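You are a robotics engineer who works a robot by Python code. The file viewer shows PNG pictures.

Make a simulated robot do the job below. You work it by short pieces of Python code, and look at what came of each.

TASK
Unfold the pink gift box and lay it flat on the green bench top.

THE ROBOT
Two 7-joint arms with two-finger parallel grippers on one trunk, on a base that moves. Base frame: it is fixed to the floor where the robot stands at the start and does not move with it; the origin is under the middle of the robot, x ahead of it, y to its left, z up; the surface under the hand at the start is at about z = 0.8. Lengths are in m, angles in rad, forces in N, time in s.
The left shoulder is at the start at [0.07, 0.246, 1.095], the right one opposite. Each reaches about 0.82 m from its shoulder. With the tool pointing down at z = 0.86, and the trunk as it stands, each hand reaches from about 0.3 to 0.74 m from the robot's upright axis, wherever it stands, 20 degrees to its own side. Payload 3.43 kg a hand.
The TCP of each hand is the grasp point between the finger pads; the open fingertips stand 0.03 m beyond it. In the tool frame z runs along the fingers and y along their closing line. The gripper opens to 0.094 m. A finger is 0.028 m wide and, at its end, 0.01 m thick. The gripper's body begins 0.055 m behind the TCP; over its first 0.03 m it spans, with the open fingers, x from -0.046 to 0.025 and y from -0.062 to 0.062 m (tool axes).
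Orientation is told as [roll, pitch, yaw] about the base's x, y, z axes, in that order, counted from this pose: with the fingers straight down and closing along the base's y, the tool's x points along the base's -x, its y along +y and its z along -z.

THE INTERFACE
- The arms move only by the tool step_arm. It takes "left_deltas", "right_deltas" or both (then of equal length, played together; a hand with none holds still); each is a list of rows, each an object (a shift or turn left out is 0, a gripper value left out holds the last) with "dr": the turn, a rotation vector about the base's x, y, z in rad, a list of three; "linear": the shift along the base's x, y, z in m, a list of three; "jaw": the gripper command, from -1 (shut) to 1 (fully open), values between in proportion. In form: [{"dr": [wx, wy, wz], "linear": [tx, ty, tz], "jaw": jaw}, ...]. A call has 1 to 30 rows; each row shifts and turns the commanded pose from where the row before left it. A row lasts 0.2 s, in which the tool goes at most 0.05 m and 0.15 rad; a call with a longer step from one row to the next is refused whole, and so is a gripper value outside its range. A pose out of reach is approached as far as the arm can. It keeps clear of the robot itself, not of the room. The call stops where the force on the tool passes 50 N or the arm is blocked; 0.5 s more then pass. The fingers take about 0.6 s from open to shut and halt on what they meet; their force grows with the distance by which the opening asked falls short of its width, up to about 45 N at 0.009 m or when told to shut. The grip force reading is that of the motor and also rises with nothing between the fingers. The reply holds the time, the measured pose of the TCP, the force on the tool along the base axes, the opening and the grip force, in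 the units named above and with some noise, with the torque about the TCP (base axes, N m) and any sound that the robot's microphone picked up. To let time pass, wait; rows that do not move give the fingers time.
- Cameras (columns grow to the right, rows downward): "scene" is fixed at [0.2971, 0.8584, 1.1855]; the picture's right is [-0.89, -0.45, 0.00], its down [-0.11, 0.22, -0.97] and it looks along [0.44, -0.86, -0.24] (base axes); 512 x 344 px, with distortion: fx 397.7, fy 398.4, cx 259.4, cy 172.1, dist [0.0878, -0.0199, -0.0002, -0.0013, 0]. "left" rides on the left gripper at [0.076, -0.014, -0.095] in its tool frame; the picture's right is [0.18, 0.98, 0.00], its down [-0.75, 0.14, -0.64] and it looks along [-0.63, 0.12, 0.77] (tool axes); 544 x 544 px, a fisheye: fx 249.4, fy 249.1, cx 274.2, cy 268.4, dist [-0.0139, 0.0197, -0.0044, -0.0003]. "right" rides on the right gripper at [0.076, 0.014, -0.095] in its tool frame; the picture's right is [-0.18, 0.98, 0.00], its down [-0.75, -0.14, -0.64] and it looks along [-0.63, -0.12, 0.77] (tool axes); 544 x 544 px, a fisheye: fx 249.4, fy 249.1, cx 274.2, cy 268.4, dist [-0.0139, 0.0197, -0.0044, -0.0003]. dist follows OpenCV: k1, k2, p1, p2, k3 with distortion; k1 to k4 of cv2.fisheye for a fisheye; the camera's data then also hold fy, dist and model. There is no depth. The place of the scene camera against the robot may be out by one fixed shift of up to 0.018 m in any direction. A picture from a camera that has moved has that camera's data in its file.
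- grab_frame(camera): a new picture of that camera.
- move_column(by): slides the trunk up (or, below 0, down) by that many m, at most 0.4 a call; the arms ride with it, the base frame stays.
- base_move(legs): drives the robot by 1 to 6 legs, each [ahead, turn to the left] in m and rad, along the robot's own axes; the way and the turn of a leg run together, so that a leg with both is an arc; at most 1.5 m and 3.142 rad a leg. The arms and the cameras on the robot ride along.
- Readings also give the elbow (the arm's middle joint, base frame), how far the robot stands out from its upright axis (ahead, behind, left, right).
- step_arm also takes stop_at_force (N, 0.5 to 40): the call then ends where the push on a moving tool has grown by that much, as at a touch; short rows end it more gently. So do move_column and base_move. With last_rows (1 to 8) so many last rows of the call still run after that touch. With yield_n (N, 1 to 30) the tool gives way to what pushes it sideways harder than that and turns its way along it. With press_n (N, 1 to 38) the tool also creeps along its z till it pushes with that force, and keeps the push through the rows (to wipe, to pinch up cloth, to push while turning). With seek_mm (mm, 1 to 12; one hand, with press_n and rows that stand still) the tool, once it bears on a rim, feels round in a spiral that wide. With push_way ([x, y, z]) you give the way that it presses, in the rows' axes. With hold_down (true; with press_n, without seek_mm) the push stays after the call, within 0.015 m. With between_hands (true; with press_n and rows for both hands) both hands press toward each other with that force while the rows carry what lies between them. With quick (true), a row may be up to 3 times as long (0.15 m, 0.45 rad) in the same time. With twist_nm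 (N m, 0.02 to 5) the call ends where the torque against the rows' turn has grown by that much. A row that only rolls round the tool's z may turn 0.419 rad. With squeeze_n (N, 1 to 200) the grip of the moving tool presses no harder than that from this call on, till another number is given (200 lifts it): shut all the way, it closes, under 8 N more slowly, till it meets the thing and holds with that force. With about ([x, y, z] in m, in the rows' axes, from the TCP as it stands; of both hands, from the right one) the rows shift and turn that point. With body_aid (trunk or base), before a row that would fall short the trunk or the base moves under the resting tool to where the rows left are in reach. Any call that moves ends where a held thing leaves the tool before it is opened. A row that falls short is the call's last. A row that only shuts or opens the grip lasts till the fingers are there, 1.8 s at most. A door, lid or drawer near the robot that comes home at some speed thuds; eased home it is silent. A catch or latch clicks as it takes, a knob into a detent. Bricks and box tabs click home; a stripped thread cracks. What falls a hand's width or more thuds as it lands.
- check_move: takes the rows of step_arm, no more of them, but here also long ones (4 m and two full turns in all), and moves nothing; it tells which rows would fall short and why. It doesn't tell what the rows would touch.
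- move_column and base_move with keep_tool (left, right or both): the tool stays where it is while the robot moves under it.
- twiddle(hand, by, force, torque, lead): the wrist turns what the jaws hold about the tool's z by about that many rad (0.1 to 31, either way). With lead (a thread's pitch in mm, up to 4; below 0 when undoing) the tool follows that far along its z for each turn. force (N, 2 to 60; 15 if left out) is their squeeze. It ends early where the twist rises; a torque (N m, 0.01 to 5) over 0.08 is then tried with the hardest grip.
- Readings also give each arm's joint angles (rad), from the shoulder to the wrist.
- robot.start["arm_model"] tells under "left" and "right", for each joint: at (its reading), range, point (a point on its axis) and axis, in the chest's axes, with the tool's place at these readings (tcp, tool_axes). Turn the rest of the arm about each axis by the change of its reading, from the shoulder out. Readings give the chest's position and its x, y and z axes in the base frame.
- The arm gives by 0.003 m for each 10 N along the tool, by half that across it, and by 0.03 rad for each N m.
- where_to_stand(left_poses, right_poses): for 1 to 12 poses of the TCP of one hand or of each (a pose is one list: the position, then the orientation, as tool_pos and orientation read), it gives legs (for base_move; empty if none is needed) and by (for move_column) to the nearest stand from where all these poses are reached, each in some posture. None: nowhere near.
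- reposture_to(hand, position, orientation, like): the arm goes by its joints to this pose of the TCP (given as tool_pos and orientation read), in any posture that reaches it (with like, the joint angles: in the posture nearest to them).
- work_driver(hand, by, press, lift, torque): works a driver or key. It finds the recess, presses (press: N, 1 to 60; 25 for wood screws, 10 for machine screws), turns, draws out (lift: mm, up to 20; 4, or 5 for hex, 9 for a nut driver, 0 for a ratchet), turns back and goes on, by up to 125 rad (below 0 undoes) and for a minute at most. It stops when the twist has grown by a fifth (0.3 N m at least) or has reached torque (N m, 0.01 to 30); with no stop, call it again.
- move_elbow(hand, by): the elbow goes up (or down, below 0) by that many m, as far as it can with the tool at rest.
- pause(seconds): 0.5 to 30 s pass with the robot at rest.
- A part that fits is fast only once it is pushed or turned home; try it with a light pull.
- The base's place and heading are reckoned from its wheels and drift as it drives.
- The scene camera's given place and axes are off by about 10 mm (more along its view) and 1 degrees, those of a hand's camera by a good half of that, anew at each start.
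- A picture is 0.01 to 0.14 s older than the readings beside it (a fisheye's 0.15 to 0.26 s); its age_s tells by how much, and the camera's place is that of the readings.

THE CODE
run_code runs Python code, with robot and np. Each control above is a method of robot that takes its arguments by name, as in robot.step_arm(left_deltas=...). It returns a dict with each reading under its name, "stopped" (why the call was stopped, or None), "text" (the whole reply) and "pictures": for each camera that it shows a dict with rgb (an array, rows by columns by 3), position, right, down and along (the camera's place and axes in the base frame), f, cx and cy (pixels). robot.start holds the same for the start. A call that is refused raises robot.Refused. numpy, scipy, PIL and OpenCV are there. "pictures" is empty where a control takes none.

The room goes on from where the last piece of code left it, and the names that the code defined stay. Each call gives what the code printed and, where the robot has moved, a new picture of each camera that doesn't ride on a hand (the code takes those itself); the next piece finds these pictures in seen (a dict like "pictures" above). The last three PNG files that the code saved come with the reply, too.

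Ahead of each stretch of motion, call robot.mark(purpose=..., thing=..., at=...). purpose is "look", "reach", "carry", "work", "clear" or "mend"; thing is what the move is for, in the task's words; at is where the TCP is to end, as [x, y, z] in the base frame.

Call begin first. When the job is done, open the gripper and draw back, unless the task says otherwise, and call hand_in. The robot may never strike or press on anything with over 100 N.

Request:
begin()

```text
The code runs in /workdir/runs/start0.
time: 0.0
left_tool_pos: [0.4242, -0.0004, 1.0366]
left_orientation: [0.0, 0.0, 0.003]
left_ft_force: [0.5, -1.0, -0.6]
left_ft_torque: [0.02, -0.01, 0.0]
left_width: 0.094
left_grasp_force: 0.2
left_joint angles: [2.239, 0.312, 1.246, 1.73, 1.676, 1.688, -2.395]
left_elbow: [0.2983, 0.3075, 1.2633]
right_tool_pos: [0.3765, -0.4594, 1.1129]
right_orientation: [0.0, 0.0, 0.0]
right_ft_force: [-0.3, -0.2, -0.1]
right_ft_torque: [0.02, 0.0, 0.01]
right_width: 0.0941
right_grasp_force: 0.0
right_joint angles: [2.96, -0.133, -0.752, 1.838, 0.67, -1.506, -0.367]
right_elbow: [0.1424, -0.2281, 1.3765]
trunk travel left (down, up): [-0.675, 0.165]
robot x, y, heading: [0.0014, -0.0005, -0.003]
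stands out: [0.484, 0.272, 0.374, 0.522]
chest position: [0.0004, -0.0006, 1.0956]
chest axes: [[1.0, 0.0, -0.0001], [0.0, 1.0, 0.0001], [0.0001, -0.0001, 1.0]]
at 0 s; pictures: scene
```

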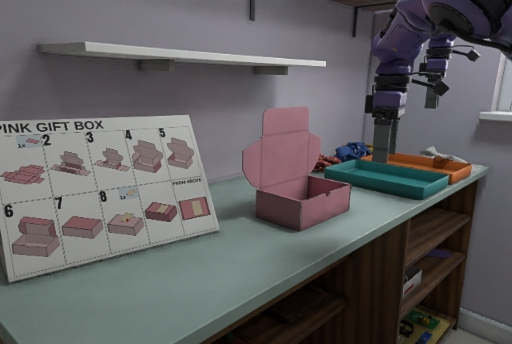

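```python
from PIL import Image
import cv2, json
print({k:(v if k not in('pictures','arm_model','text') else None) for k,v in robot.start.items()})
print(json.dumps(robot.start['arm_model'],default=str)[:3000])
P={}
for c in ['scene','left','right']:
    r=robot.grab_frame(camera=c)
    print(r.keys())
    p=r['pictures'][c]
    P[c]=p
    print({k:v for k,v in p.items() if k!='rgb'})
    im=Image.fromarray(p['rgb'])
    im=im.resize((im.width*3,im.height*3),Image.LANCZOS) if c=='scene' else im.resize((im.width*2,im.height*2),Image.LANCZOS)
    im.save(f'{c}0.png')
```

```text
{'stopped': None, 'text': None, 'time': 0.0, 'left_tool_pos': [0.4242, -0.0004, 1.0366], 'left_orientation': [0.0, 0.0, 0.003], 'left_ft_force': [0.5, -1.0, -0.6], 'left_ft_torque': [0.02, -0.01, 0.0], 'left_width': 0.094, 'left_grasp_force': 0.2, 'left_joint angles': [2.239, 0.312, 1.246, 1.73, 1.676, 1.688, -2.395], 'left_elbow': [0.2983, 0.3075, 1.2633], 'right_tool_pos': [0.3765, -0.4594, 1.1129], 'right_orientation': [0.0, 0.0, 0.0], 'right_ft_force': [-0.3, -0.2, -0.1], 'right_ft_torque': [0.02, 0.0, 0.01], 'right_width': 0.0941, 'right_grasp_force': 0.0, 'right_joint angles': [2.96, -0.133, -0.752, 1.838, 0.67, -1.506, -0.367], 'right_elbow': [0.1424, -0.2281, 1.3765], 'trunk travel left (down, up)': [-0.675, 0.165], 'robot x, y, heading': [0.0014, -0.0005, -0.003], 'stands out': [0.484, 0.272, 0.374, 0.522], 'chest position': [0.0004, -0.0006, 1.0956], 'chest axes': [[1.0, 0.0, -0.0001], [0.0, 1.0, 0.0001], [0.0001, -0.0001, 1.0]], 'pictures': None, 'arm_model': None}
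{"left": {"at": [2.23978, 0.31294, 1.24599, 1.73014, 1.67552, 1.68808, -2.39407], "range": [[-1.15192, 2.96706], [-0.40143, 2.56563], [-2.56563, 2.56563], [0.03491, 2.51327], [-2.86234, 2.86234], [-2.86234, 2.86234], [-3.00197, 3.00197]], "point": [[0.0699, 0.1772, 0.0001], [0.0699, 0.2464, 0.0001], [0.1347, 0.2731, 0.0513], [0.2986, 0.3088, 0.1689], [0.3549, 0.2131, 0.1685], [0.4238, -0.0005, 0.1316], [0.4238, -0.0005, 0.0766]], "axis": [[0.0, -1.0, 0.0001], [-0.6203, 0.0001, 0.7844], [-0.7463, -0.308, -0.5901], [0.5108, 0.3035, -0.8044], [-0.3029, 0.9391, 0.162], [0.5876, 0.6358, 0.5004], [-0.0007, 0.0002, 1.0]], "slides": [false, false, false, false, false, false, false], "tcp": [0.4239, -0.0006, -0.0584], "tool_axes": [[-1.0, -0.001, -0.0007], [-0.001, 1.0, -0.0002], [0.0007, -0.0002, -1.0]]}, "right": {"at": [2.96008, -0.13265, -0.75206, 1.83748, 0.66933, -1.50622, -0.36669], "range": [[-1.15192, 2.96706], [-0.40143, 2.56563], [-2.56563, 2.56563], [0.03491, 2.51327], [-2.86234, 2.86234], [-2.86234, 2.86234], [-3.00197, 3.00197]], "point": [[0.0699, -0.177, 0.0001], [0.0699, -0.2462, 0.0001], [0.0854, -0.2347, 0.0848], [0.1434, -0.2279, 0.2811], [0.2251, -0.3031, 0.2768], [0.3755, -0.4596, 0.2089], [0.3756, -0.4596, 0.1539]], "axis": [[0.0, -1.0, 0.0001], [0.9836, 0.0, -0.1804], [0.1788, 0.1324, 0.9749], [0.6545, 0.7238, -0.2183], [0.6615, -0.6881, -0.2982], [-0.3103, -0.8085, -0.5001], [0.0003, -0.0002, -1.0]], "slides": [false, false, false, false, false, false, false], "tcp": [0.3756, -0.4596, 0.0189], "tool_axes": [[-1.0, 0.0001, -0.0003], [0.0001, 1.0, -0.0002], [0.0003, -0.0002, -1.0]]}}
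dict_keys(['stopped', 'text', 'taken', 'pictures'])
{'position': array([0.2971, 0.8584, 1.1855]), 'right': array([-0.8917, -0.4526,  0.    ]), 'down': array([-0.11  ,  0.2167, -0.97  ]), 'along': array([ 0.439, -0.865, -0.243]), 'f': 397.7, 'cx': 259.4, 'cy': 172.1, 'fy': 398.4, 'dist': array([ 0.0878, -0.0199, -0.0002, -0.0013,  0.    ]), 'model': 'radial', 'age_s': 0.12}
dict_keys(['stopped', 'text', 'taken', 'pictures'])
{'position': array([ 0.349 , -0.0152,  1.1326]), 'right': array([-1.840e-01,  9.829e-01, -1.000e-04]), 'down': array([0.7534, 0.1411, 0.6422]), 'along': array([ 0.6313,  0.1181, -0.7665]), 'f': 249.4, 'cx': 274.2, 'cy': 268.4, 'fy': 249.1, 'dist': array([-0.0139,  0.0197, -0.0044, -0.0003]), 'model': 'fisheye', 'age_s': 0.196}
dict_keys(['stopped', 'text', 'taken', 'pictures'])
{'position': array([ 0.3004, -0.4463,  1.2091]), 'right': array([ 1.833e-01,  9.831e-01, -2.000e-04]), 'down': array([ 0.7521, -0.1401,  0.644 ]), 'along': array([ 0.633 , -0.1181, -0.765 ]), 'f': 249.4, 'cx': 274.2, 'cy': 268.4, 'fy': 249.1, 'dist': array([-0.0139,  0.0197, -0.0044, -0.0003]), 'model': 'fisheye', 'age_s': 0.175}
at 0 s; pictures: scene0.png, left0.png, right0.png
```

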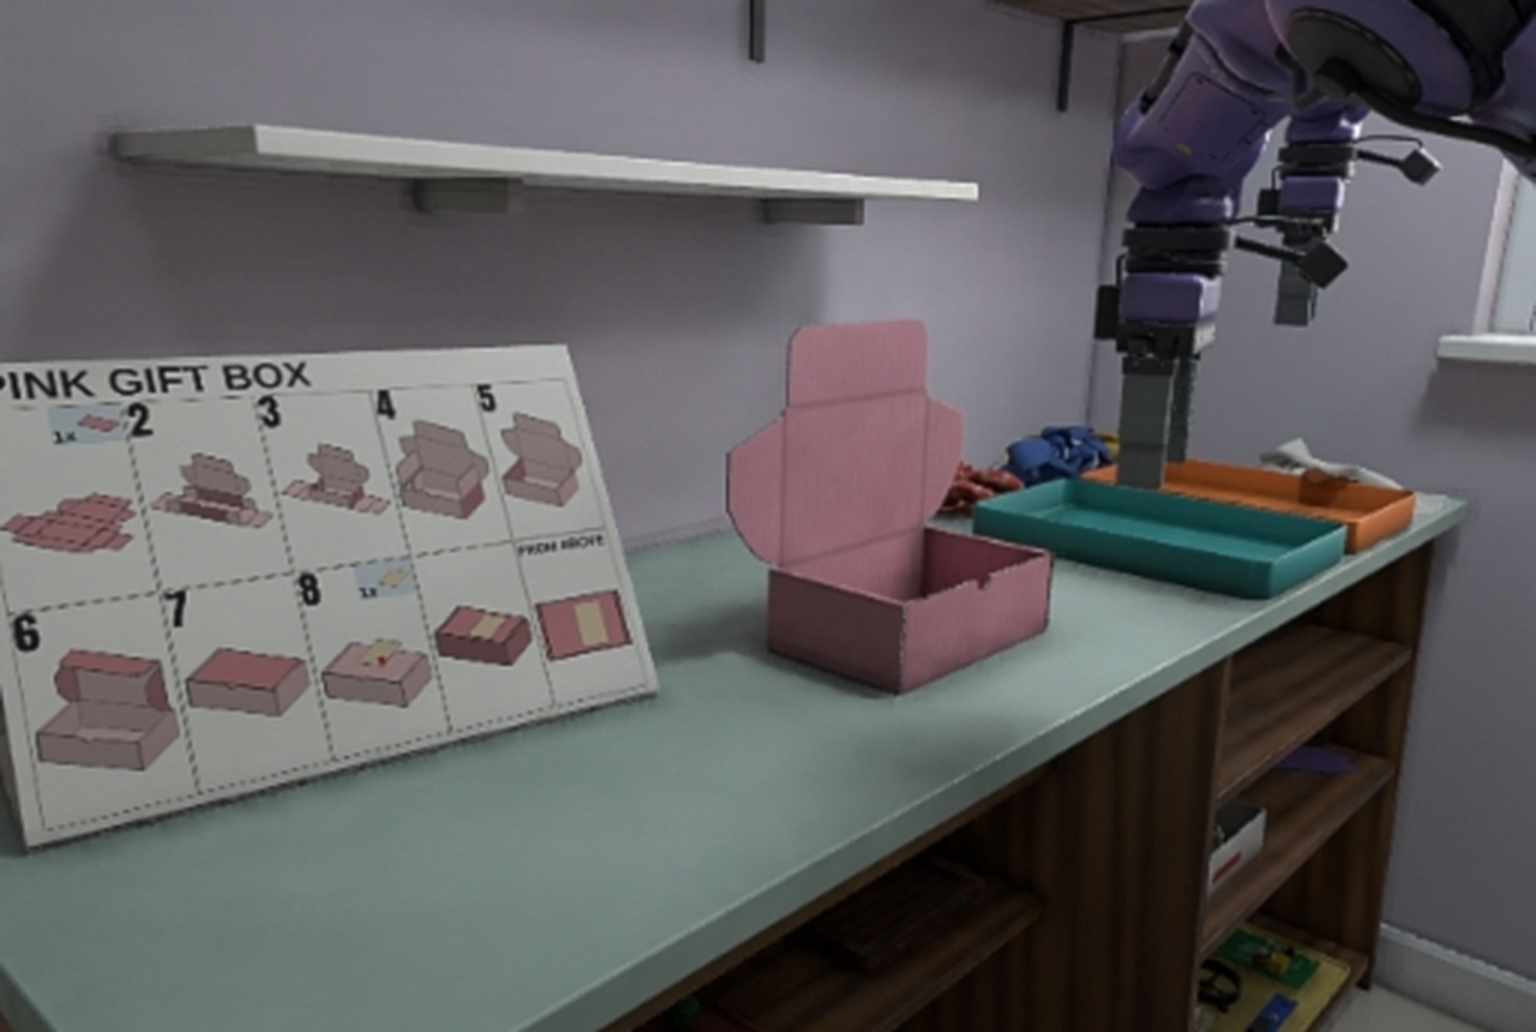

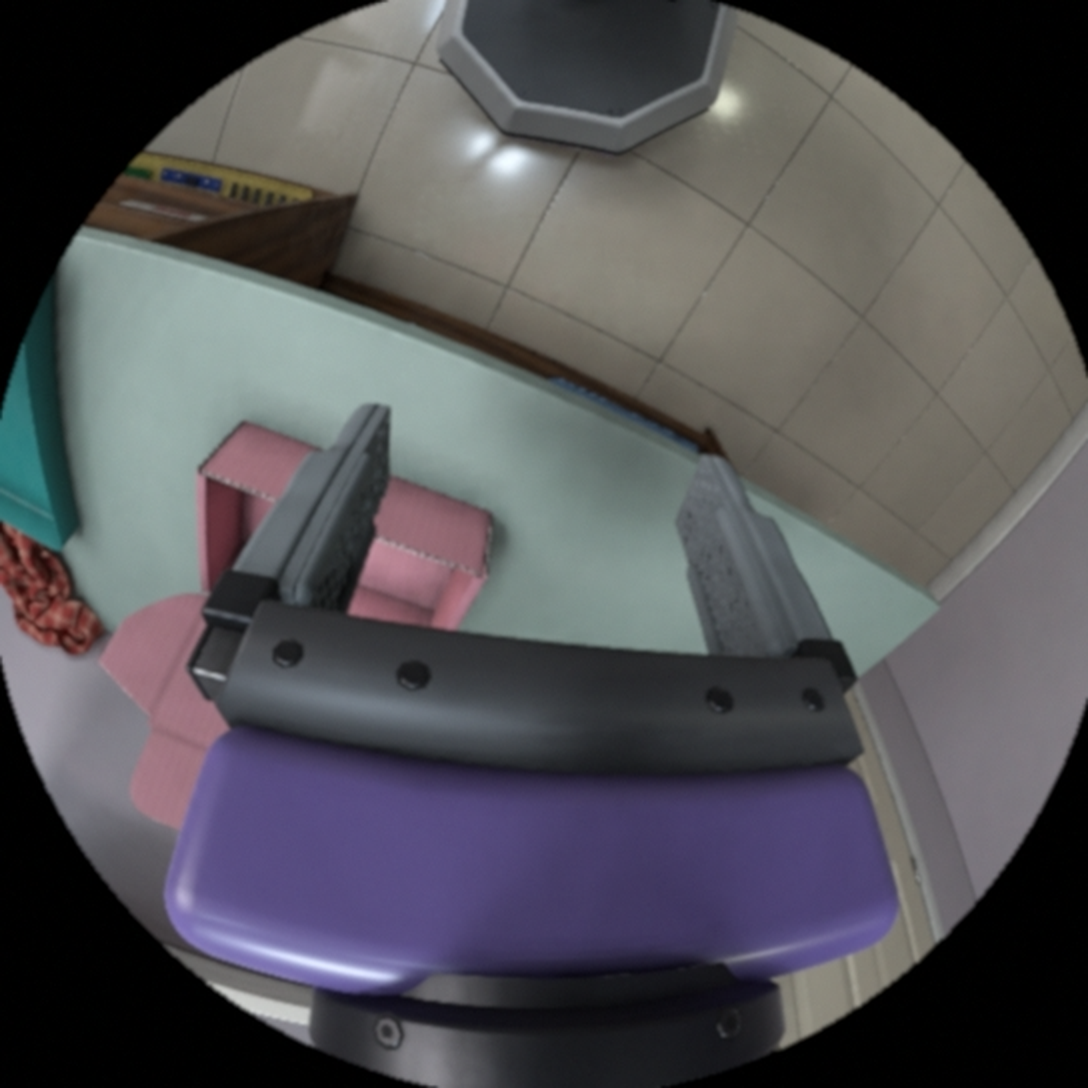

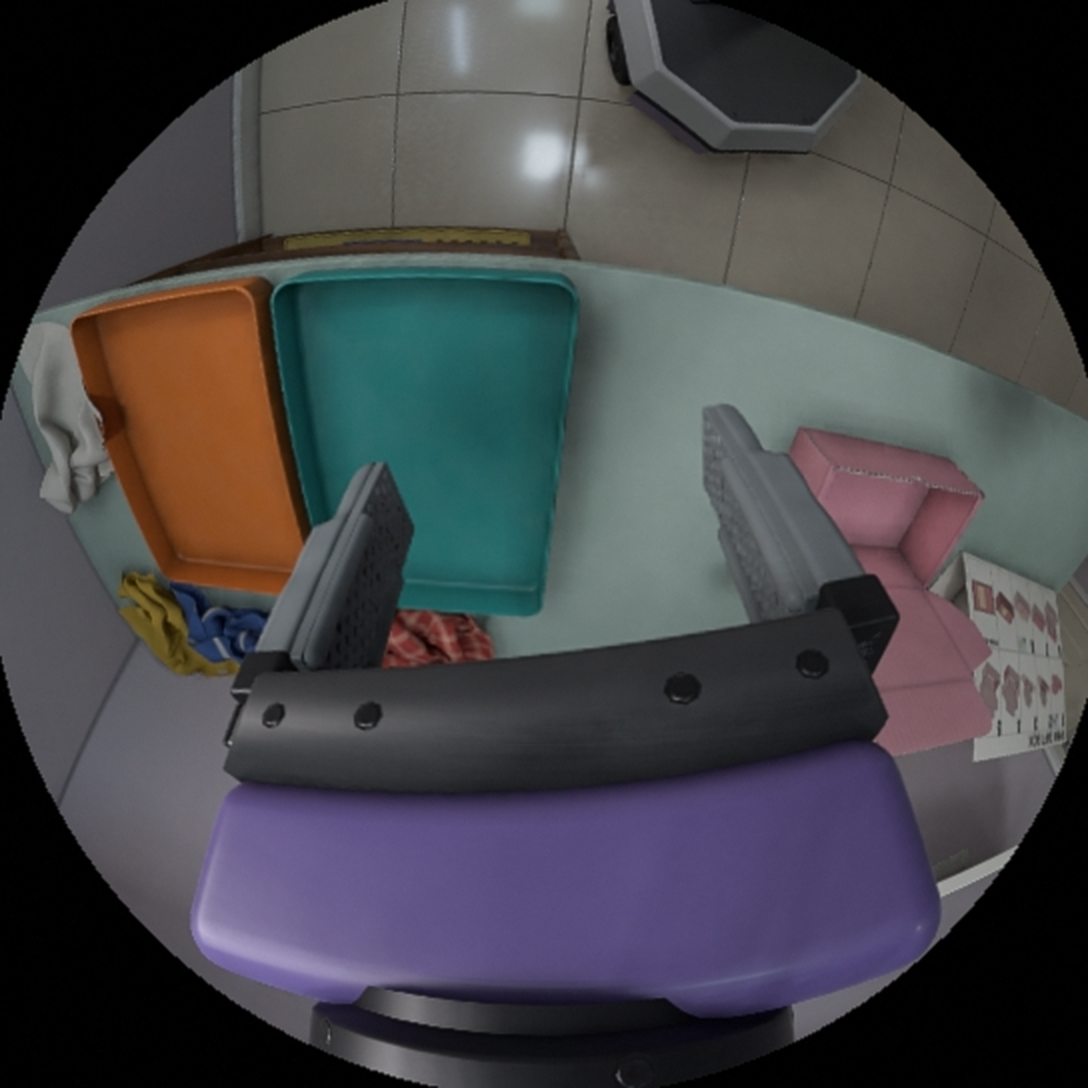

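```python
def grab(c,n=1):
    ims=[]
    for i in range(n):
        p=robot.grab_frame(camera=c)['pictures'][c]
        ims.append(p['rgb'].astype(float))
    p=dict(p); p['rgb']=np.clip(np.mean(ims,0),0,255).astype(np.uint8); p['f32']=np.mean(ims,0)
    return p
def crop(p,box,s,name,gain=1.0,grid=0):
    x0,y0,x1,y1=box
    a=(p['f32'] if 'f32' in p else p['rgb'].astype(float))[y0:y1,x0:x1]
    a=cv2.resize(a.astype(np.float32),None,fx=s,fy=s,interpolation=cv2.INTER_CUBIC)
    a=np.clip(a*gain,0,255).astype(np.uint8).copy()
    if grid:
        for x in range((x0//grid+1)*grid,x1,grid):
            X=int((x-x0+0.5)*s); cv2.line(a,(X,0),(X,8),(255,255,0),1); cv2.putText(a,str(x),(X-12,22),0,0.4,(255,255,0),1)
        for y in range((y0//grid+1)*grid,y1,grid):
            Y=int((y-y0+0.5)*s); cv2.line(a,(0,Y),(8,Y),(255,255,0),1); cv2.putText(a,str(y),(10,Y+4),0,0.4,(255,255,0),1)
    Image.fromarray(a).save(name)
    return a
S0=grab('scene',12); L0=grab('left',8); R0=grab('right',8)
crop(S0,(0,110,225,290),7,'a.png',1.5)
crop(S0,(230,95,370,240),8,'b.png',1.5,10)
crop(R0,(380,190,544,390),6,'c.png',1.3,10)
```

```text
at 0 s; pictures: a.png, b.png, c.png
```

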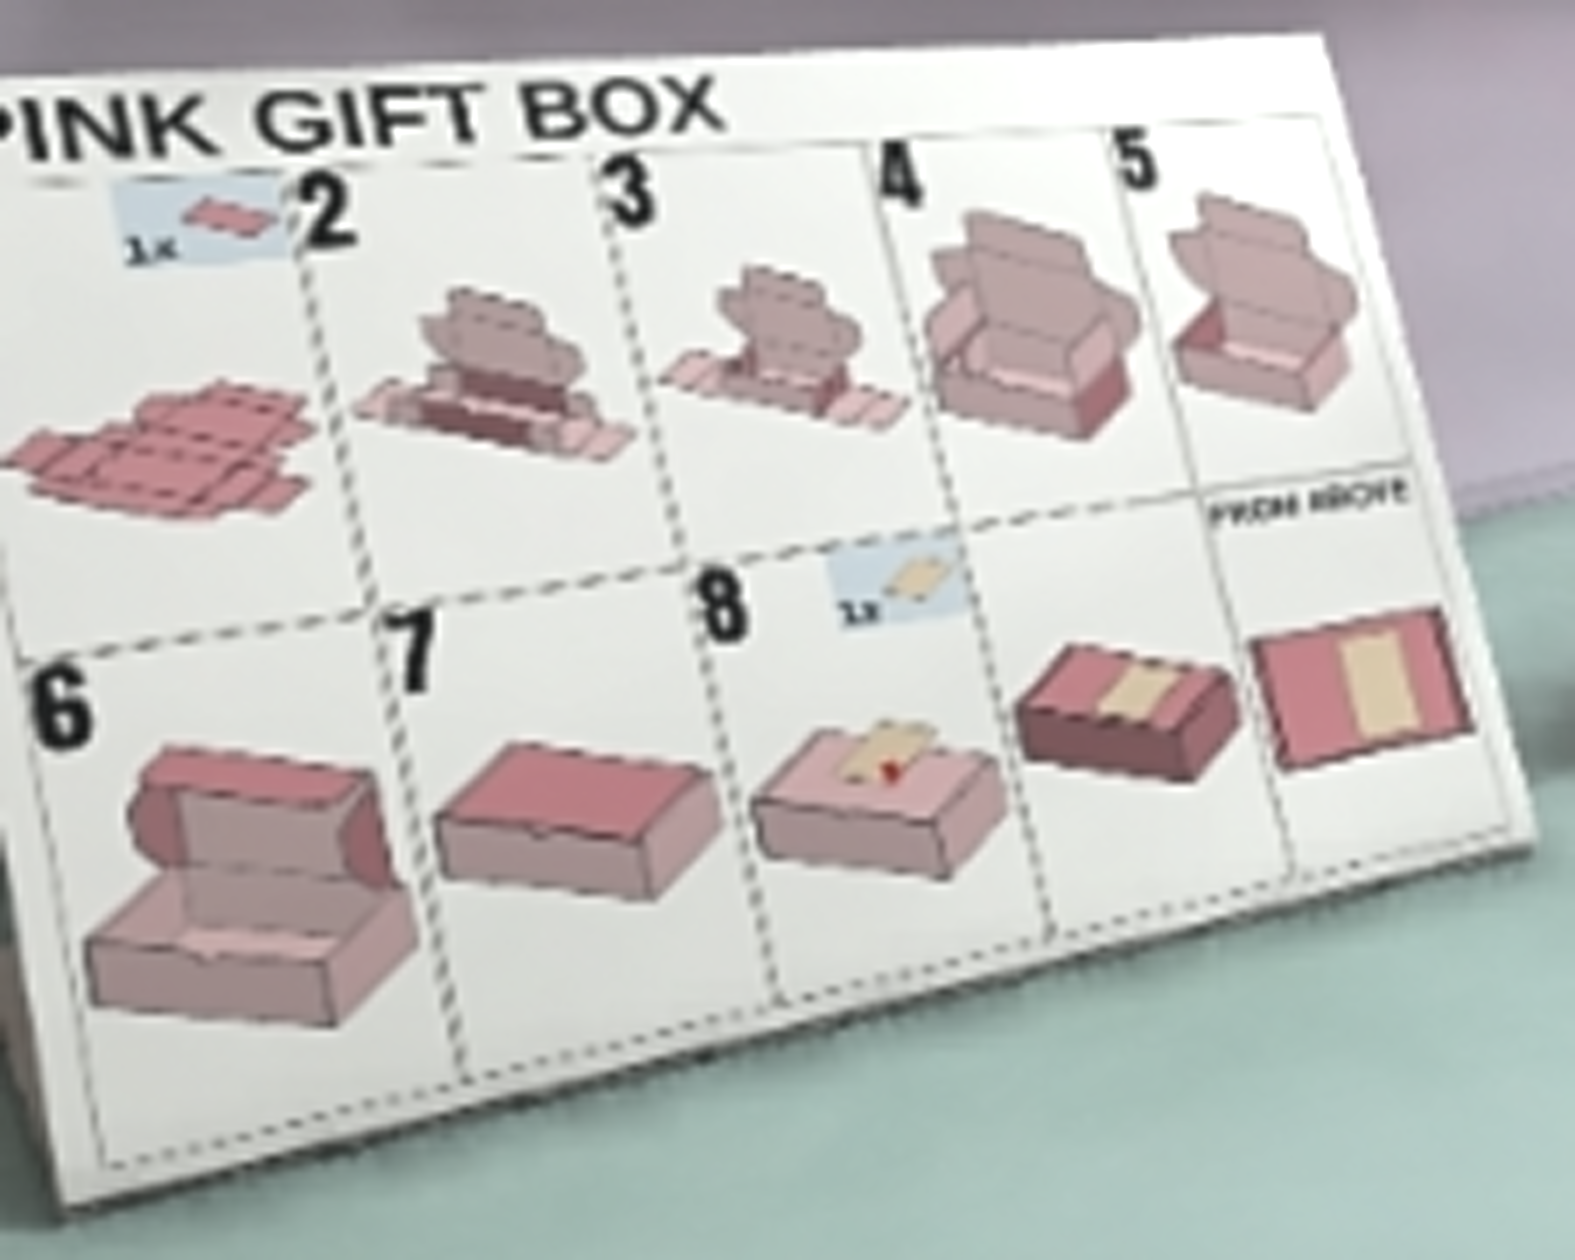

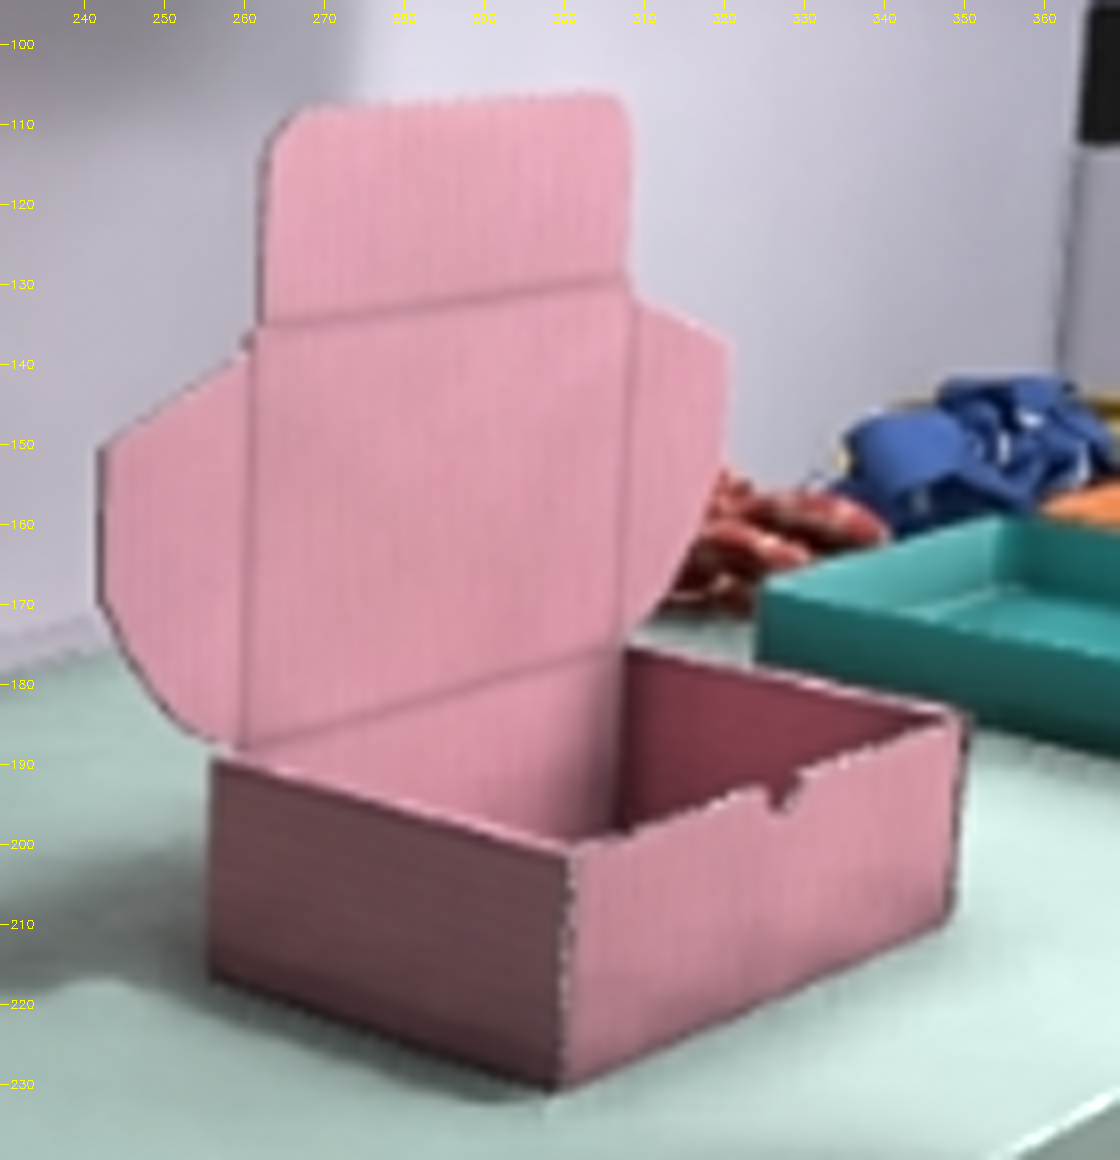

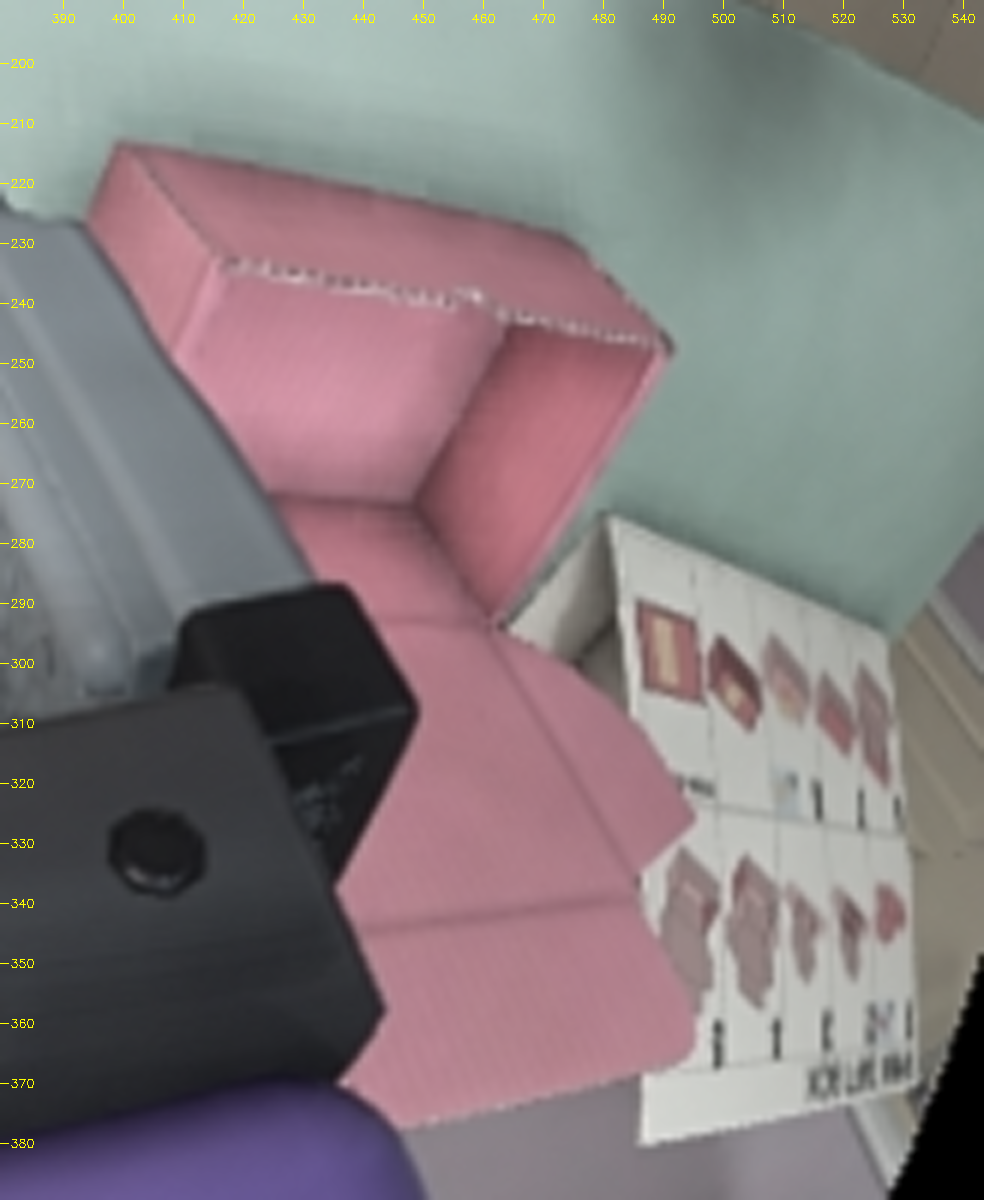

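```python
def axes(p): return np.array([p['right'],p['down'],p['along']],float)
def Kof(p): return np.array([[p['f'],0,p['cx']],[0,p['fy'],p['cy']],[0,0,1.]])
def ray(p,uv):
    uv=np.array(uv,float).reshape(-1,1,2)
    if p['model']=='fisheye':
        x=(uv[:,0,0]-p['cx'])/p['f']; y=(uv[:,0,1]-p['cy'])/p['fy']
        td=np.hypot(x,y); k=p['dist']; t=td.copy()
        for i in range(20):
            t=td/(1+k[0]*t**2+k[1]*t**4+k[2]*t**6+k[3]*t**8)
        s=np.sin(t)/np.maximum(td,1e-9)
        d=np.c_[x*s,y*s,np.cos(t)]
    else:
        n=cv2.undistortPoints(uv,Kof(p),np.array(p['dist']))[:,0]
        d=np.c_[n,np.ones(len(n))]
    d=d@axes(p); d/=np.linalg.norm(d,axis=1)[:,None]
    return d[0] if len(d)==1 else d
def proj(p,X):
    X=np.atleast_2d(np.array(X,float)); c=(X-p['position'])@axes(p).T
    if p['model']=='fisheye':
        r=np.hypot(c[:,0],c[:,1]); t=np.arctan2(r,c[:,2]); k=p['dist']
        td=t*(1+k[0]*t**2+k[1]*t**4+k[2]*t**6+k[3]*t**8)
        uv=np.c_[p['f']*td*c[:,0]/np.maximum(r,1e-9)+p['cx'],p['fy']*td*c[:,1]/np.maximum(r,1e-9)+p['cy']]
    else:
        uv=cv2.projectPoints(c.reshape(-1,1,3),np.zeros(3),np.zeros(3),Kof(p),np.array(p['dist']))[0][:,0]
    return uv[0] if len(uv)==1 else uv
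def onz(p,uv,z):
    d=ray(p,uv); t=(z-p['position'][2])/d[...,2]
    return p['position']+d*np.asarray(t)[...,None]
def tri(*obs):
    A=np.zeros((3,3));b=np.zeros(3)
    for p,uv in obs:
        d=ray(p,uv);M=np.eye(3)-np.outer(d,d);A+=M;b+=M@p['position']
    X=np.linalg.solve(A,b)
    return X,[np.round(proj(p,X)-uv,1) for p,uv in obs]
np.set_printoptions(precision=4,suppress=True,linewidth=160)
crop(L0,(40,190,260,420),5,'a.png',1.3,10)
```

```text
at 0 s; pictures: a.png
```

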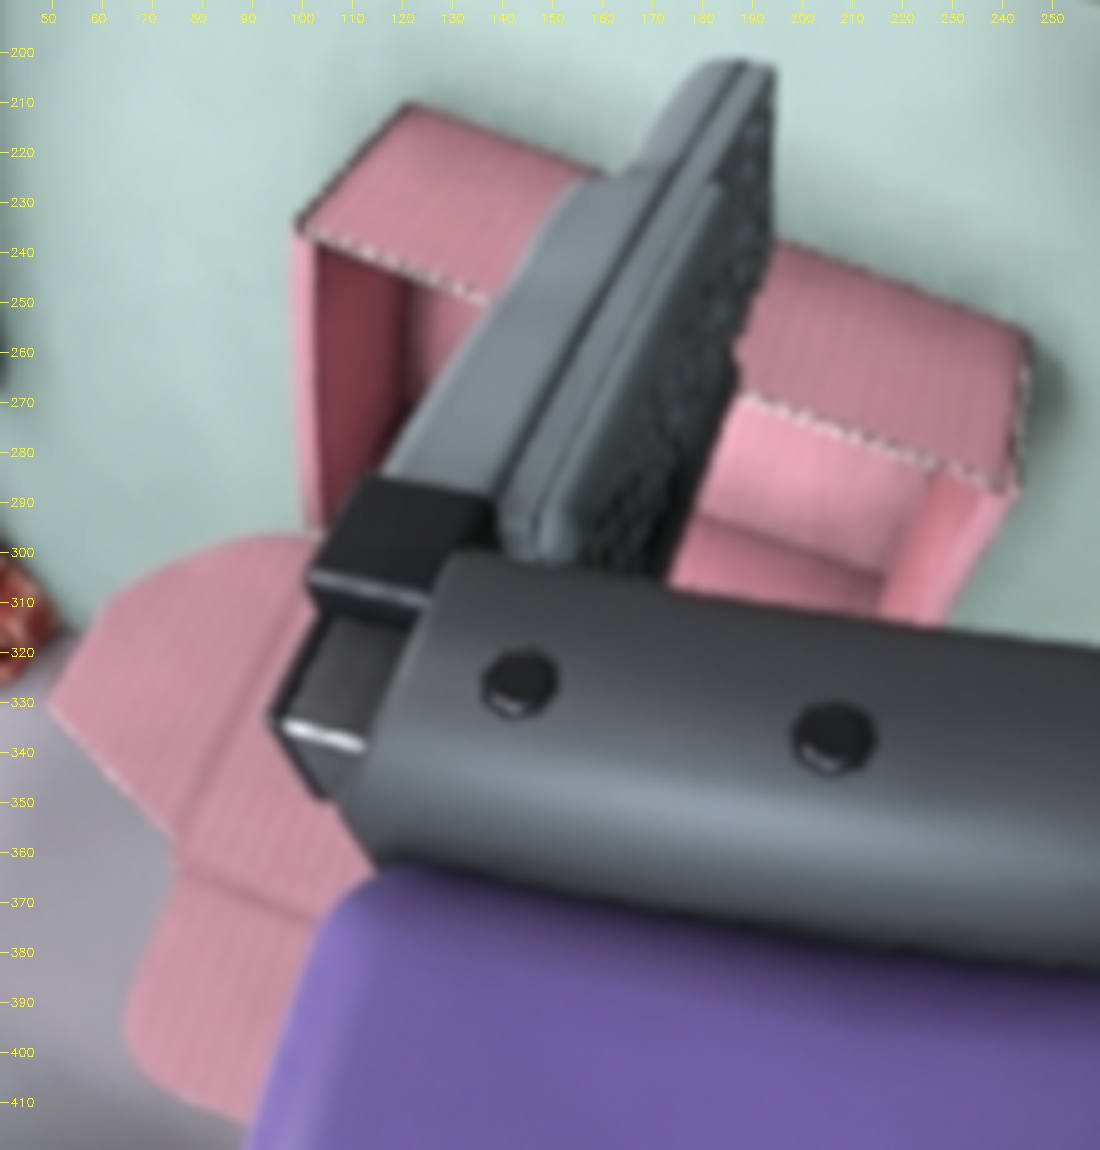

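```python
pts={
'FRtop':[(S0,(350.5,183.8)),(L0,(98.5,235.5)),(R0,(415.5,233))],
'FRbot':[(S0,(348.5,209.5)),(L0,(122,210)),(R0,(399.5,213))],
'FLtop':[(S0,(300.5,201.3)),(L0,(243,287.5)),(R0,(491.5,247.5))],
'FLbot':[(S0,(299,231)),(L0,(245.5,256)),(R0,(474,228.5))],
'BLtop':[(S0,(256,189.5)),(R0,(463,294.5))],
'BRtop':[(S0,(307.5,175.3)),(L0,(102,296))],
'lidTL':[(S0,(261.5,135.5)),(R0,(485.5,339.5))],
'lidTR':[(S0,(308,129)),(L0,(76,364))],
'dustR':[(S0,(320.5,137.5)),(L0,(49,331))],
'dustL':[(S0,(242,151)),(R0,(495.5,325.5))],
'sheetBR':[(S0,(219,231)),(R0,(481,275))],
'sheetTR':[(S0,(189,115)),(R0,(486.5,380))],
}
for k,o in pts.items():
    X,e=tri(*o); print(k,X,e)
    if len(o)==3: print('    LR',tri(*o[1:]))
```

```text
FRtop [ 0.5524 -0.2375  0.8726] [array([3.2, 1.7]), array([1.4, 2.2]), array([-0.2,  3.8])]
    LR (array([ 0.5461, -0.238 ,  0.8731]), [array([ 0.1, -1.2]), array([0.2, 1. ])])
FRbot [ 0.5527 -0.2369  0.7958] [array([3.6, 1.6]), array([1.3, 2.8]), array([-0.3,  3. ])]
    LR (array([ 0.5455, -0.2375,  0.7974]), [array([ 0.1, -0.4]), array([0.1, 0.4])])
FLtop [ 0.6163 -0.0118  0.8725] [array([3.8, 3.7]), array([0.5, 4.2]), array([0.1, 3. ])]
    LR (array([ 0.6094, -0.0133,  0.8705]), [array([ 0. , -0.1]), array([0. , 0.1])])
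FLbot [ 0.6161 -0.0129  0.796 ] [array([4.7, 3.3]), array([1.4, 3.9]), array([-0.5,  3.2])]
    LR (array([ 0.6057, -0.0163,  0.7983]), [array([ 0. , -0.3]), array([0.1, 0.2])])
BLtop [ 0.7603 -0.0449  0.8755] [array([1.8, 2.9]), array([0.8, 3.5])]
BRtop [ 0.705  -0.2863  0.8675] [array([1.2, 1.8]), array([-0.5,  3.4])]
lidTL [ 0.7533 -0.0595  1.0181] [array([1.2, 3.2]), array([1. , 3.7])]
lidTR [ 0.7045 -0.2696  1.0152] [array([0.5, 1.7]), array([-0.8,  3. ])]
dustR [ 0.6889 -0.3451  0.9804] [array([0.5, 1.4]), array([-0.7,  2.6])]
dustL [0.7725 0.0081 0.9854] [array([1.8, 4.1]), array([1.2, 4.3])]
sheetBR [0.7907 0.0899 0.8003] [array([2.6, 3.7]), array([0.8, 3.6])]
sheetTR [0.9211 0.0223 1.0679] [array([1. , 4.1]), array([1.1, 3.5])]
at 0 s; pictures: none, as the robot has not moved
```

```python
from scipy.optimize import least_squares
from scipy.spatial.transform import Rotation as Rot
def adj(p,x):
    q=dict(p); R=Rot.from_rotvec(x[3:6]).as_matrix()
    q['position']=p['position']+x[:3]
    for k in('right','down','along'): q[k]=R@p[k]
    return q
cams=[S0,L0,R0]
def model(b):
    cx,cy,yaw,z0,L,W,H=b
    ex=np.array([np.cos(yaw),np.sin(yaw),0]);ey=np.array([-np.sin(yaw),np.cos(yaw),0]);c=np.array([cx,cy,z0]);ez=np.array([0,0,1.])
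    return {'FRtop':c-ex*W/2-ey*L/2+ez*H,'FRbot':c-ex*W/2-ey*L/2,'FLtop':c-ex*W/2+ey*L/2+ez*H,'FLbot':c-ex*W/2+ey*L/2,'BLtop':c+ex*W/2+ey*L/2+ez*H}
free=[k for k in pts if k not in model([0]*7)]
def res(x):
    cs=[adj(c,x[6*i:6*i+6]) for i,c in enumerate(cams)]
    m=model(x[18:25])
    for j,k in enumerate(free): m[k]=x[25+3*j:28+3*j]
    r=[]
    for k,o in pts.items():
        for p,uv in o:
            i=[p is c for c in cams].index(True)
            r+=list((proj(cs[i],m[k])-uv)/0.6)
    r+=list(x[0:3]/0.012)+list(x[3:6]/0.015)+list(x[6:9]/0.004)+list(x[9:12]/0.008)+list(x[12:15]/0.004)+list(x[15:18]/0.008)
    r.append((x[21]-0.8)/0.005)
    return np.array(r)
x0=np.r_[np.zeros(18),0.65,-0.14,-0.27,0.8,0.233,0.15,0.075,np.concatenate([tri(*pts[k])[0] for k in free])]
s=least_squares(res,x0); x=s.x
print(x[:18].reshape(3,6),x[18:25],s.cost)
for j,k in enumerate(free): print(k,x[25+3*j:28+3*j])
Sadj=x[:6].copy()
Sc=adj(S0,x[:6]);Lc=adj(L0,x[6:12]);Rc=adj(R0,x[12:18])
def topview(p,z,xr=(0.3,1.2),yr=(-0.8,0.6),ppm=900,name=None,gain=1.2):
    xs=np.arange(xr[1],xr[0],-1/ppm); ys=np.arange(yr[1],yr[0],-1/ppm)
    Y,X=np.meshgrid(ys,xs)
    Q=np.c_[X.ravel(),Y.ravel(),np.full(X.size,z)]
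    c=(Q-p['position'])@axes(p).T
    if p['model']=='fisheye': uv=proj(p,Q)
    else:
        a=c[:,0]/c[:,2];b=c[:,1]/c[:,2];r2=a*a+b*b;k=p['dist'];f=1+k[0]*r2+k[1]*r2*r2
        uv=np.c_[p['f']*(a*f+2*k[2]*a*b+k[3]*(r2+2*a*a))+p['cx'],p['fy']*(b*f+k[2]*(r2+2*b*b)+2*k[3]*a*b)+p['cy']]
        uv[(c[:,2]<0.05)|(r2>1.2)]=-10
    src=(p['f32'] if 'f32' in p else p['rgb']).astype(np.float32)
    im=cv2.remap(src,uv[:,0].reshape(X.shape).astype(np.float32),uv[:,1].reshape(X.shape).astype(np.float32),cv2.INTER_CUBIC)
    im=np.clip(im*gain,0,255).astype(np.uint8).copy()
    for gx in np.arange(np.ceil(xr[0]*10)/10,xr[1],0.1):
        v=int((xr[1]-gx)*ppm); cv2.line(im,(0,v),(im.shape[1],v),(255,255,0),1); cv2.putText(im,f'{gx:.1f}',(2,v-2),0,0.45,(255,255,0),1)
    for gy in np.arange(np.ceil(yr[0]*10)/10,yr[1],0.1):
        u=int((yr[1]-gy)*ppm); cv2.line(im,(u,0),(u,im.shape[0]),(255,255,0),1); cv2.putText(im,f'{gy:.1f}',(u+2,12),0,0.45,(255,255,0),1)
    if name: Image.fromarray(im).save(name)
    return im
z0=x[21]
topview(Sc,z0,name='a.png');topview(Lc,z0,name='b.png');topview(Rc,z0,name='c.png')
```

```text
[[-0.0084 -0.0078 -0.016  -0.0117  0.0146  0.0012]
 [ 0.0003  0.0005  0.0014  0.0095 -0.0024 -0.003 ]
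 [ 0.0007  0.0004  0.0026  0.0005 -0.0002 -0.0019]] [ 0.6496 -0.1437 -0.2728  0.7965  0.2327  0.1462  0.0765] 8.606727538687425
BRtop [ 0.6903 -0.2763  0.8699]
lidTL [ 0.7457 -0.0651  1.0151]
lidTR [ 0.69   -0.2597  1.0144]
dustR [ 0.6736 -0.3313  0.9811]
dustL [0.7646 0.0025 0.982 ]
sheetBR [0.7811 0.0848 0.7977]
sheetTR [0.9133 0.0158 1.0627]
at 0 s; pictures: a.png, b.png, c.png
```

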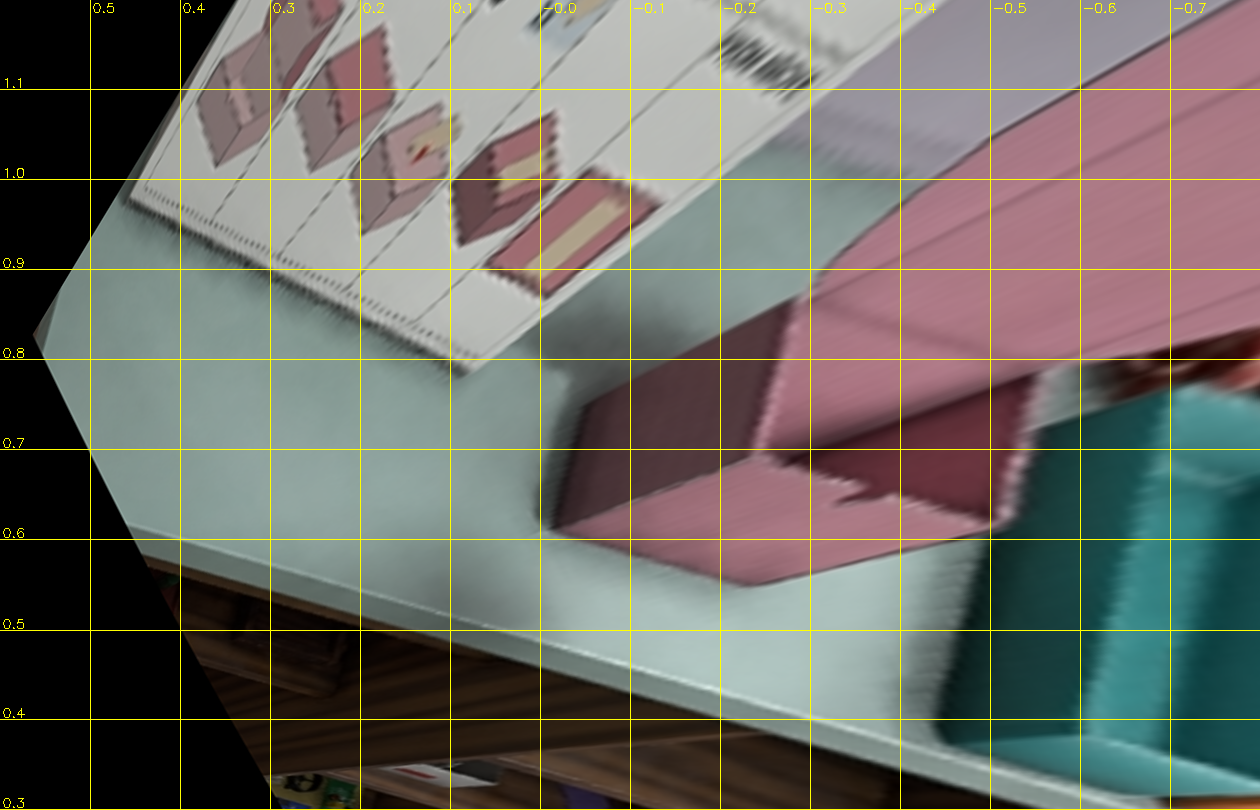

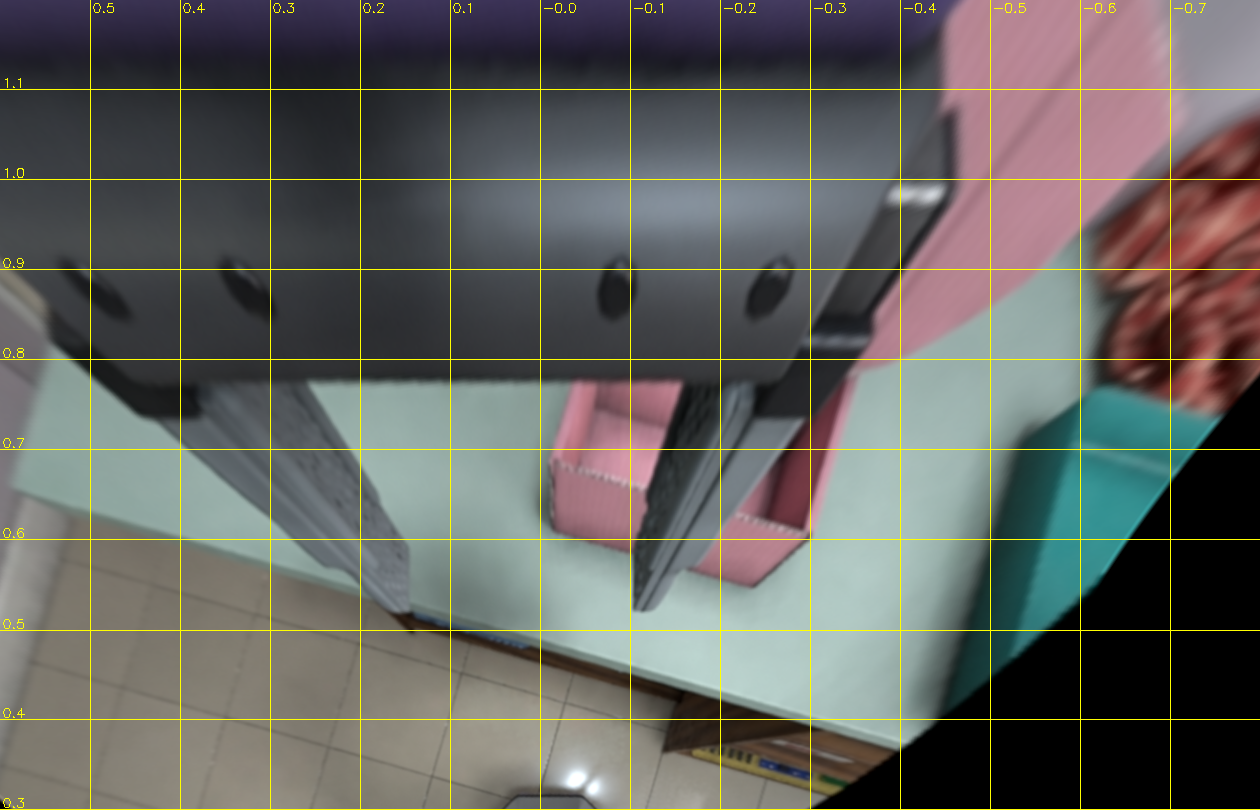

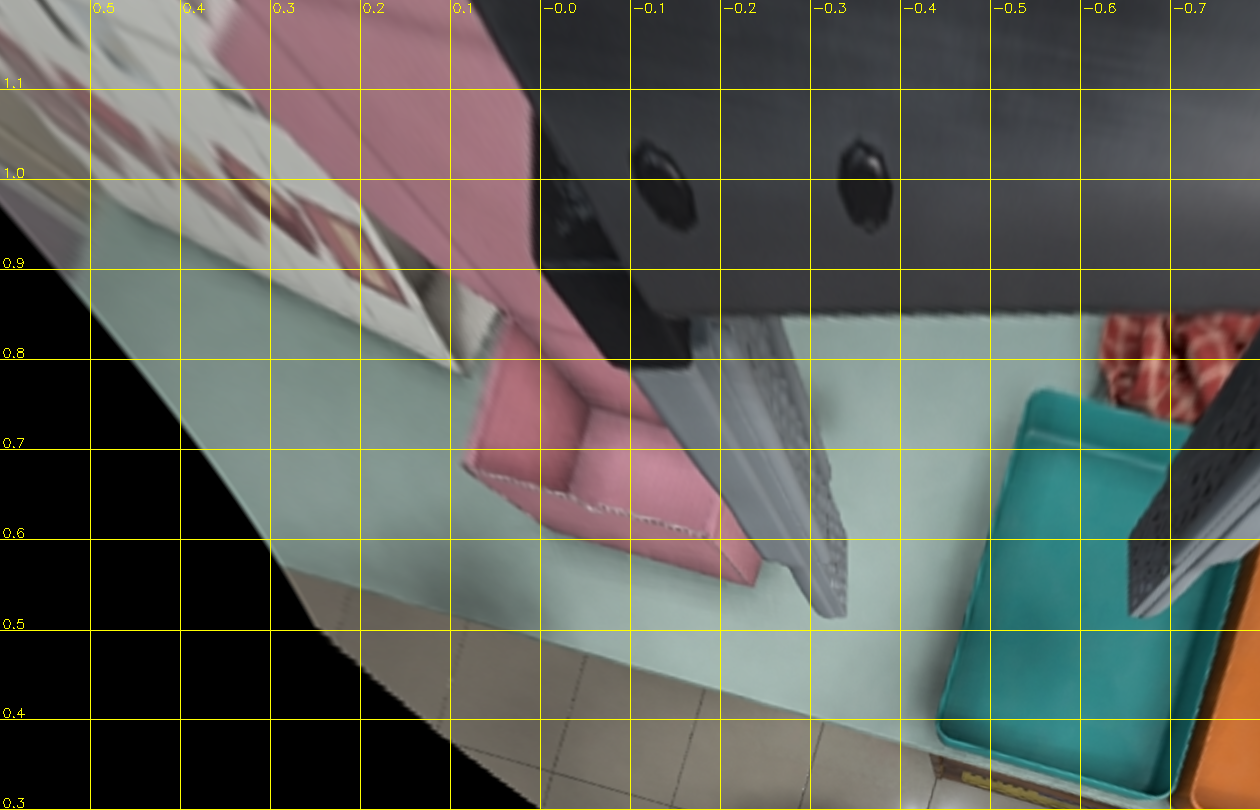

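```python
YAW=-0.2728
Rb=Rot.from_euler('z',YAW).as_matrix()
def W(u,v,z): return Rb@np.array([u,v,z],float)
def B(X): return np.asarray(X,float)@Rb
def onu(p,uv,u):
    d=B(ray(p,uv));o=B(p['position']);return o+d*(u-o[0])/d[0]
a=onu(Sc,(37,45),1.076);print('shelf back left',a)
for uv in [(85,42),(326,61.5)]: print(B(onz(Sc,uv,a[2])))
print('bracket',onu(Sc,(252,20),1.076),onu(Sc,(355,36),1.076))
print('base front',[B(onz(Lc,uv,0.2)) for uv in [(251,66),(310,76),(358,52),(220,26)]])
print('base front',[B(onz(Rc,uv,0.2)) for uv in [(355,74),(405,76),(316,43)]])
for z in (0.1,0.15,0.2,0.25,0.3):
    print(z,B(onz(Lc,(251,66),z)),B(onz(Lc,(310,76),z)),B(onz(Rc,(355,74),z)),B(onz(Rc,(405,76),z)))
print('cabinet foot',B(onz(Lc,(178,97),0.0)),B(onz(Rc,(289,130),0.0)))
crop(S0,(350,0,512,180),6,'a.png',1.8,10)
```

```text
shelf back left [1.076  0.5236 1.2165]
[0.823  0.5339 1.2165]
[ 0.9299 -0.4326  1.2165]
bracket [ 1.076  -0.1774  1.3465] [ 1.076  -0.8839  1.3452]
base front [array([ 0.2747, -0.0303,  0.2   ]), array([0.2179, 0.1655, 0.2   ]), array([0.0423, 0.2649, 0.2   ]), array([ 0.1722, -0.1944,  0.2   ])]
base front [array([ 0.2754, -0.0534,  0.2   ]), array([0.2217, 0.155 , 0.2   ]), array([ 0.1791, -0.2157,  0.2   ])]
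0.1 [ 0.2676 -0.0421  0.1   ] [0.2048 0.1746 0.1   ] [ 0.2621 -0.0243  0.1   ] [0.2031 0.2048 0.1   ]
0.15 [ 0.2712 -0.0362  0.15  ] [0.2113 0.17   0.15  ] [ 0.2687 -0.0388  0.15  ] [0.2124 0.1799 0.15  ]
0.2 [ 0.2747 -0.0303  0.2   ] [0.2179 0.1655 0.2   ] [ 0.2754 -0.0534  0.2   ] [0.2217 0.155  0.2   ]
0.25 [ 0.2782 -0.0244  0.25  ] [0.2244 0.1609 0.25  ] [ 0.2821 -0.068   0.25  ] [0.2311 0.1302 0.25  ]
0.3 [ 0.2817 -0.0185  0.3   ] [0.231  0.1563 0.3   ] [ 0.2887 -0.0826  0.3   ] [0.2404 0.1053 0.3   ]
cabinet foot [ 0.4989 -0.2979  0.    ] [ 0.5767 -0.2639  0.    ]
at 0 s; pictures: a.png
```

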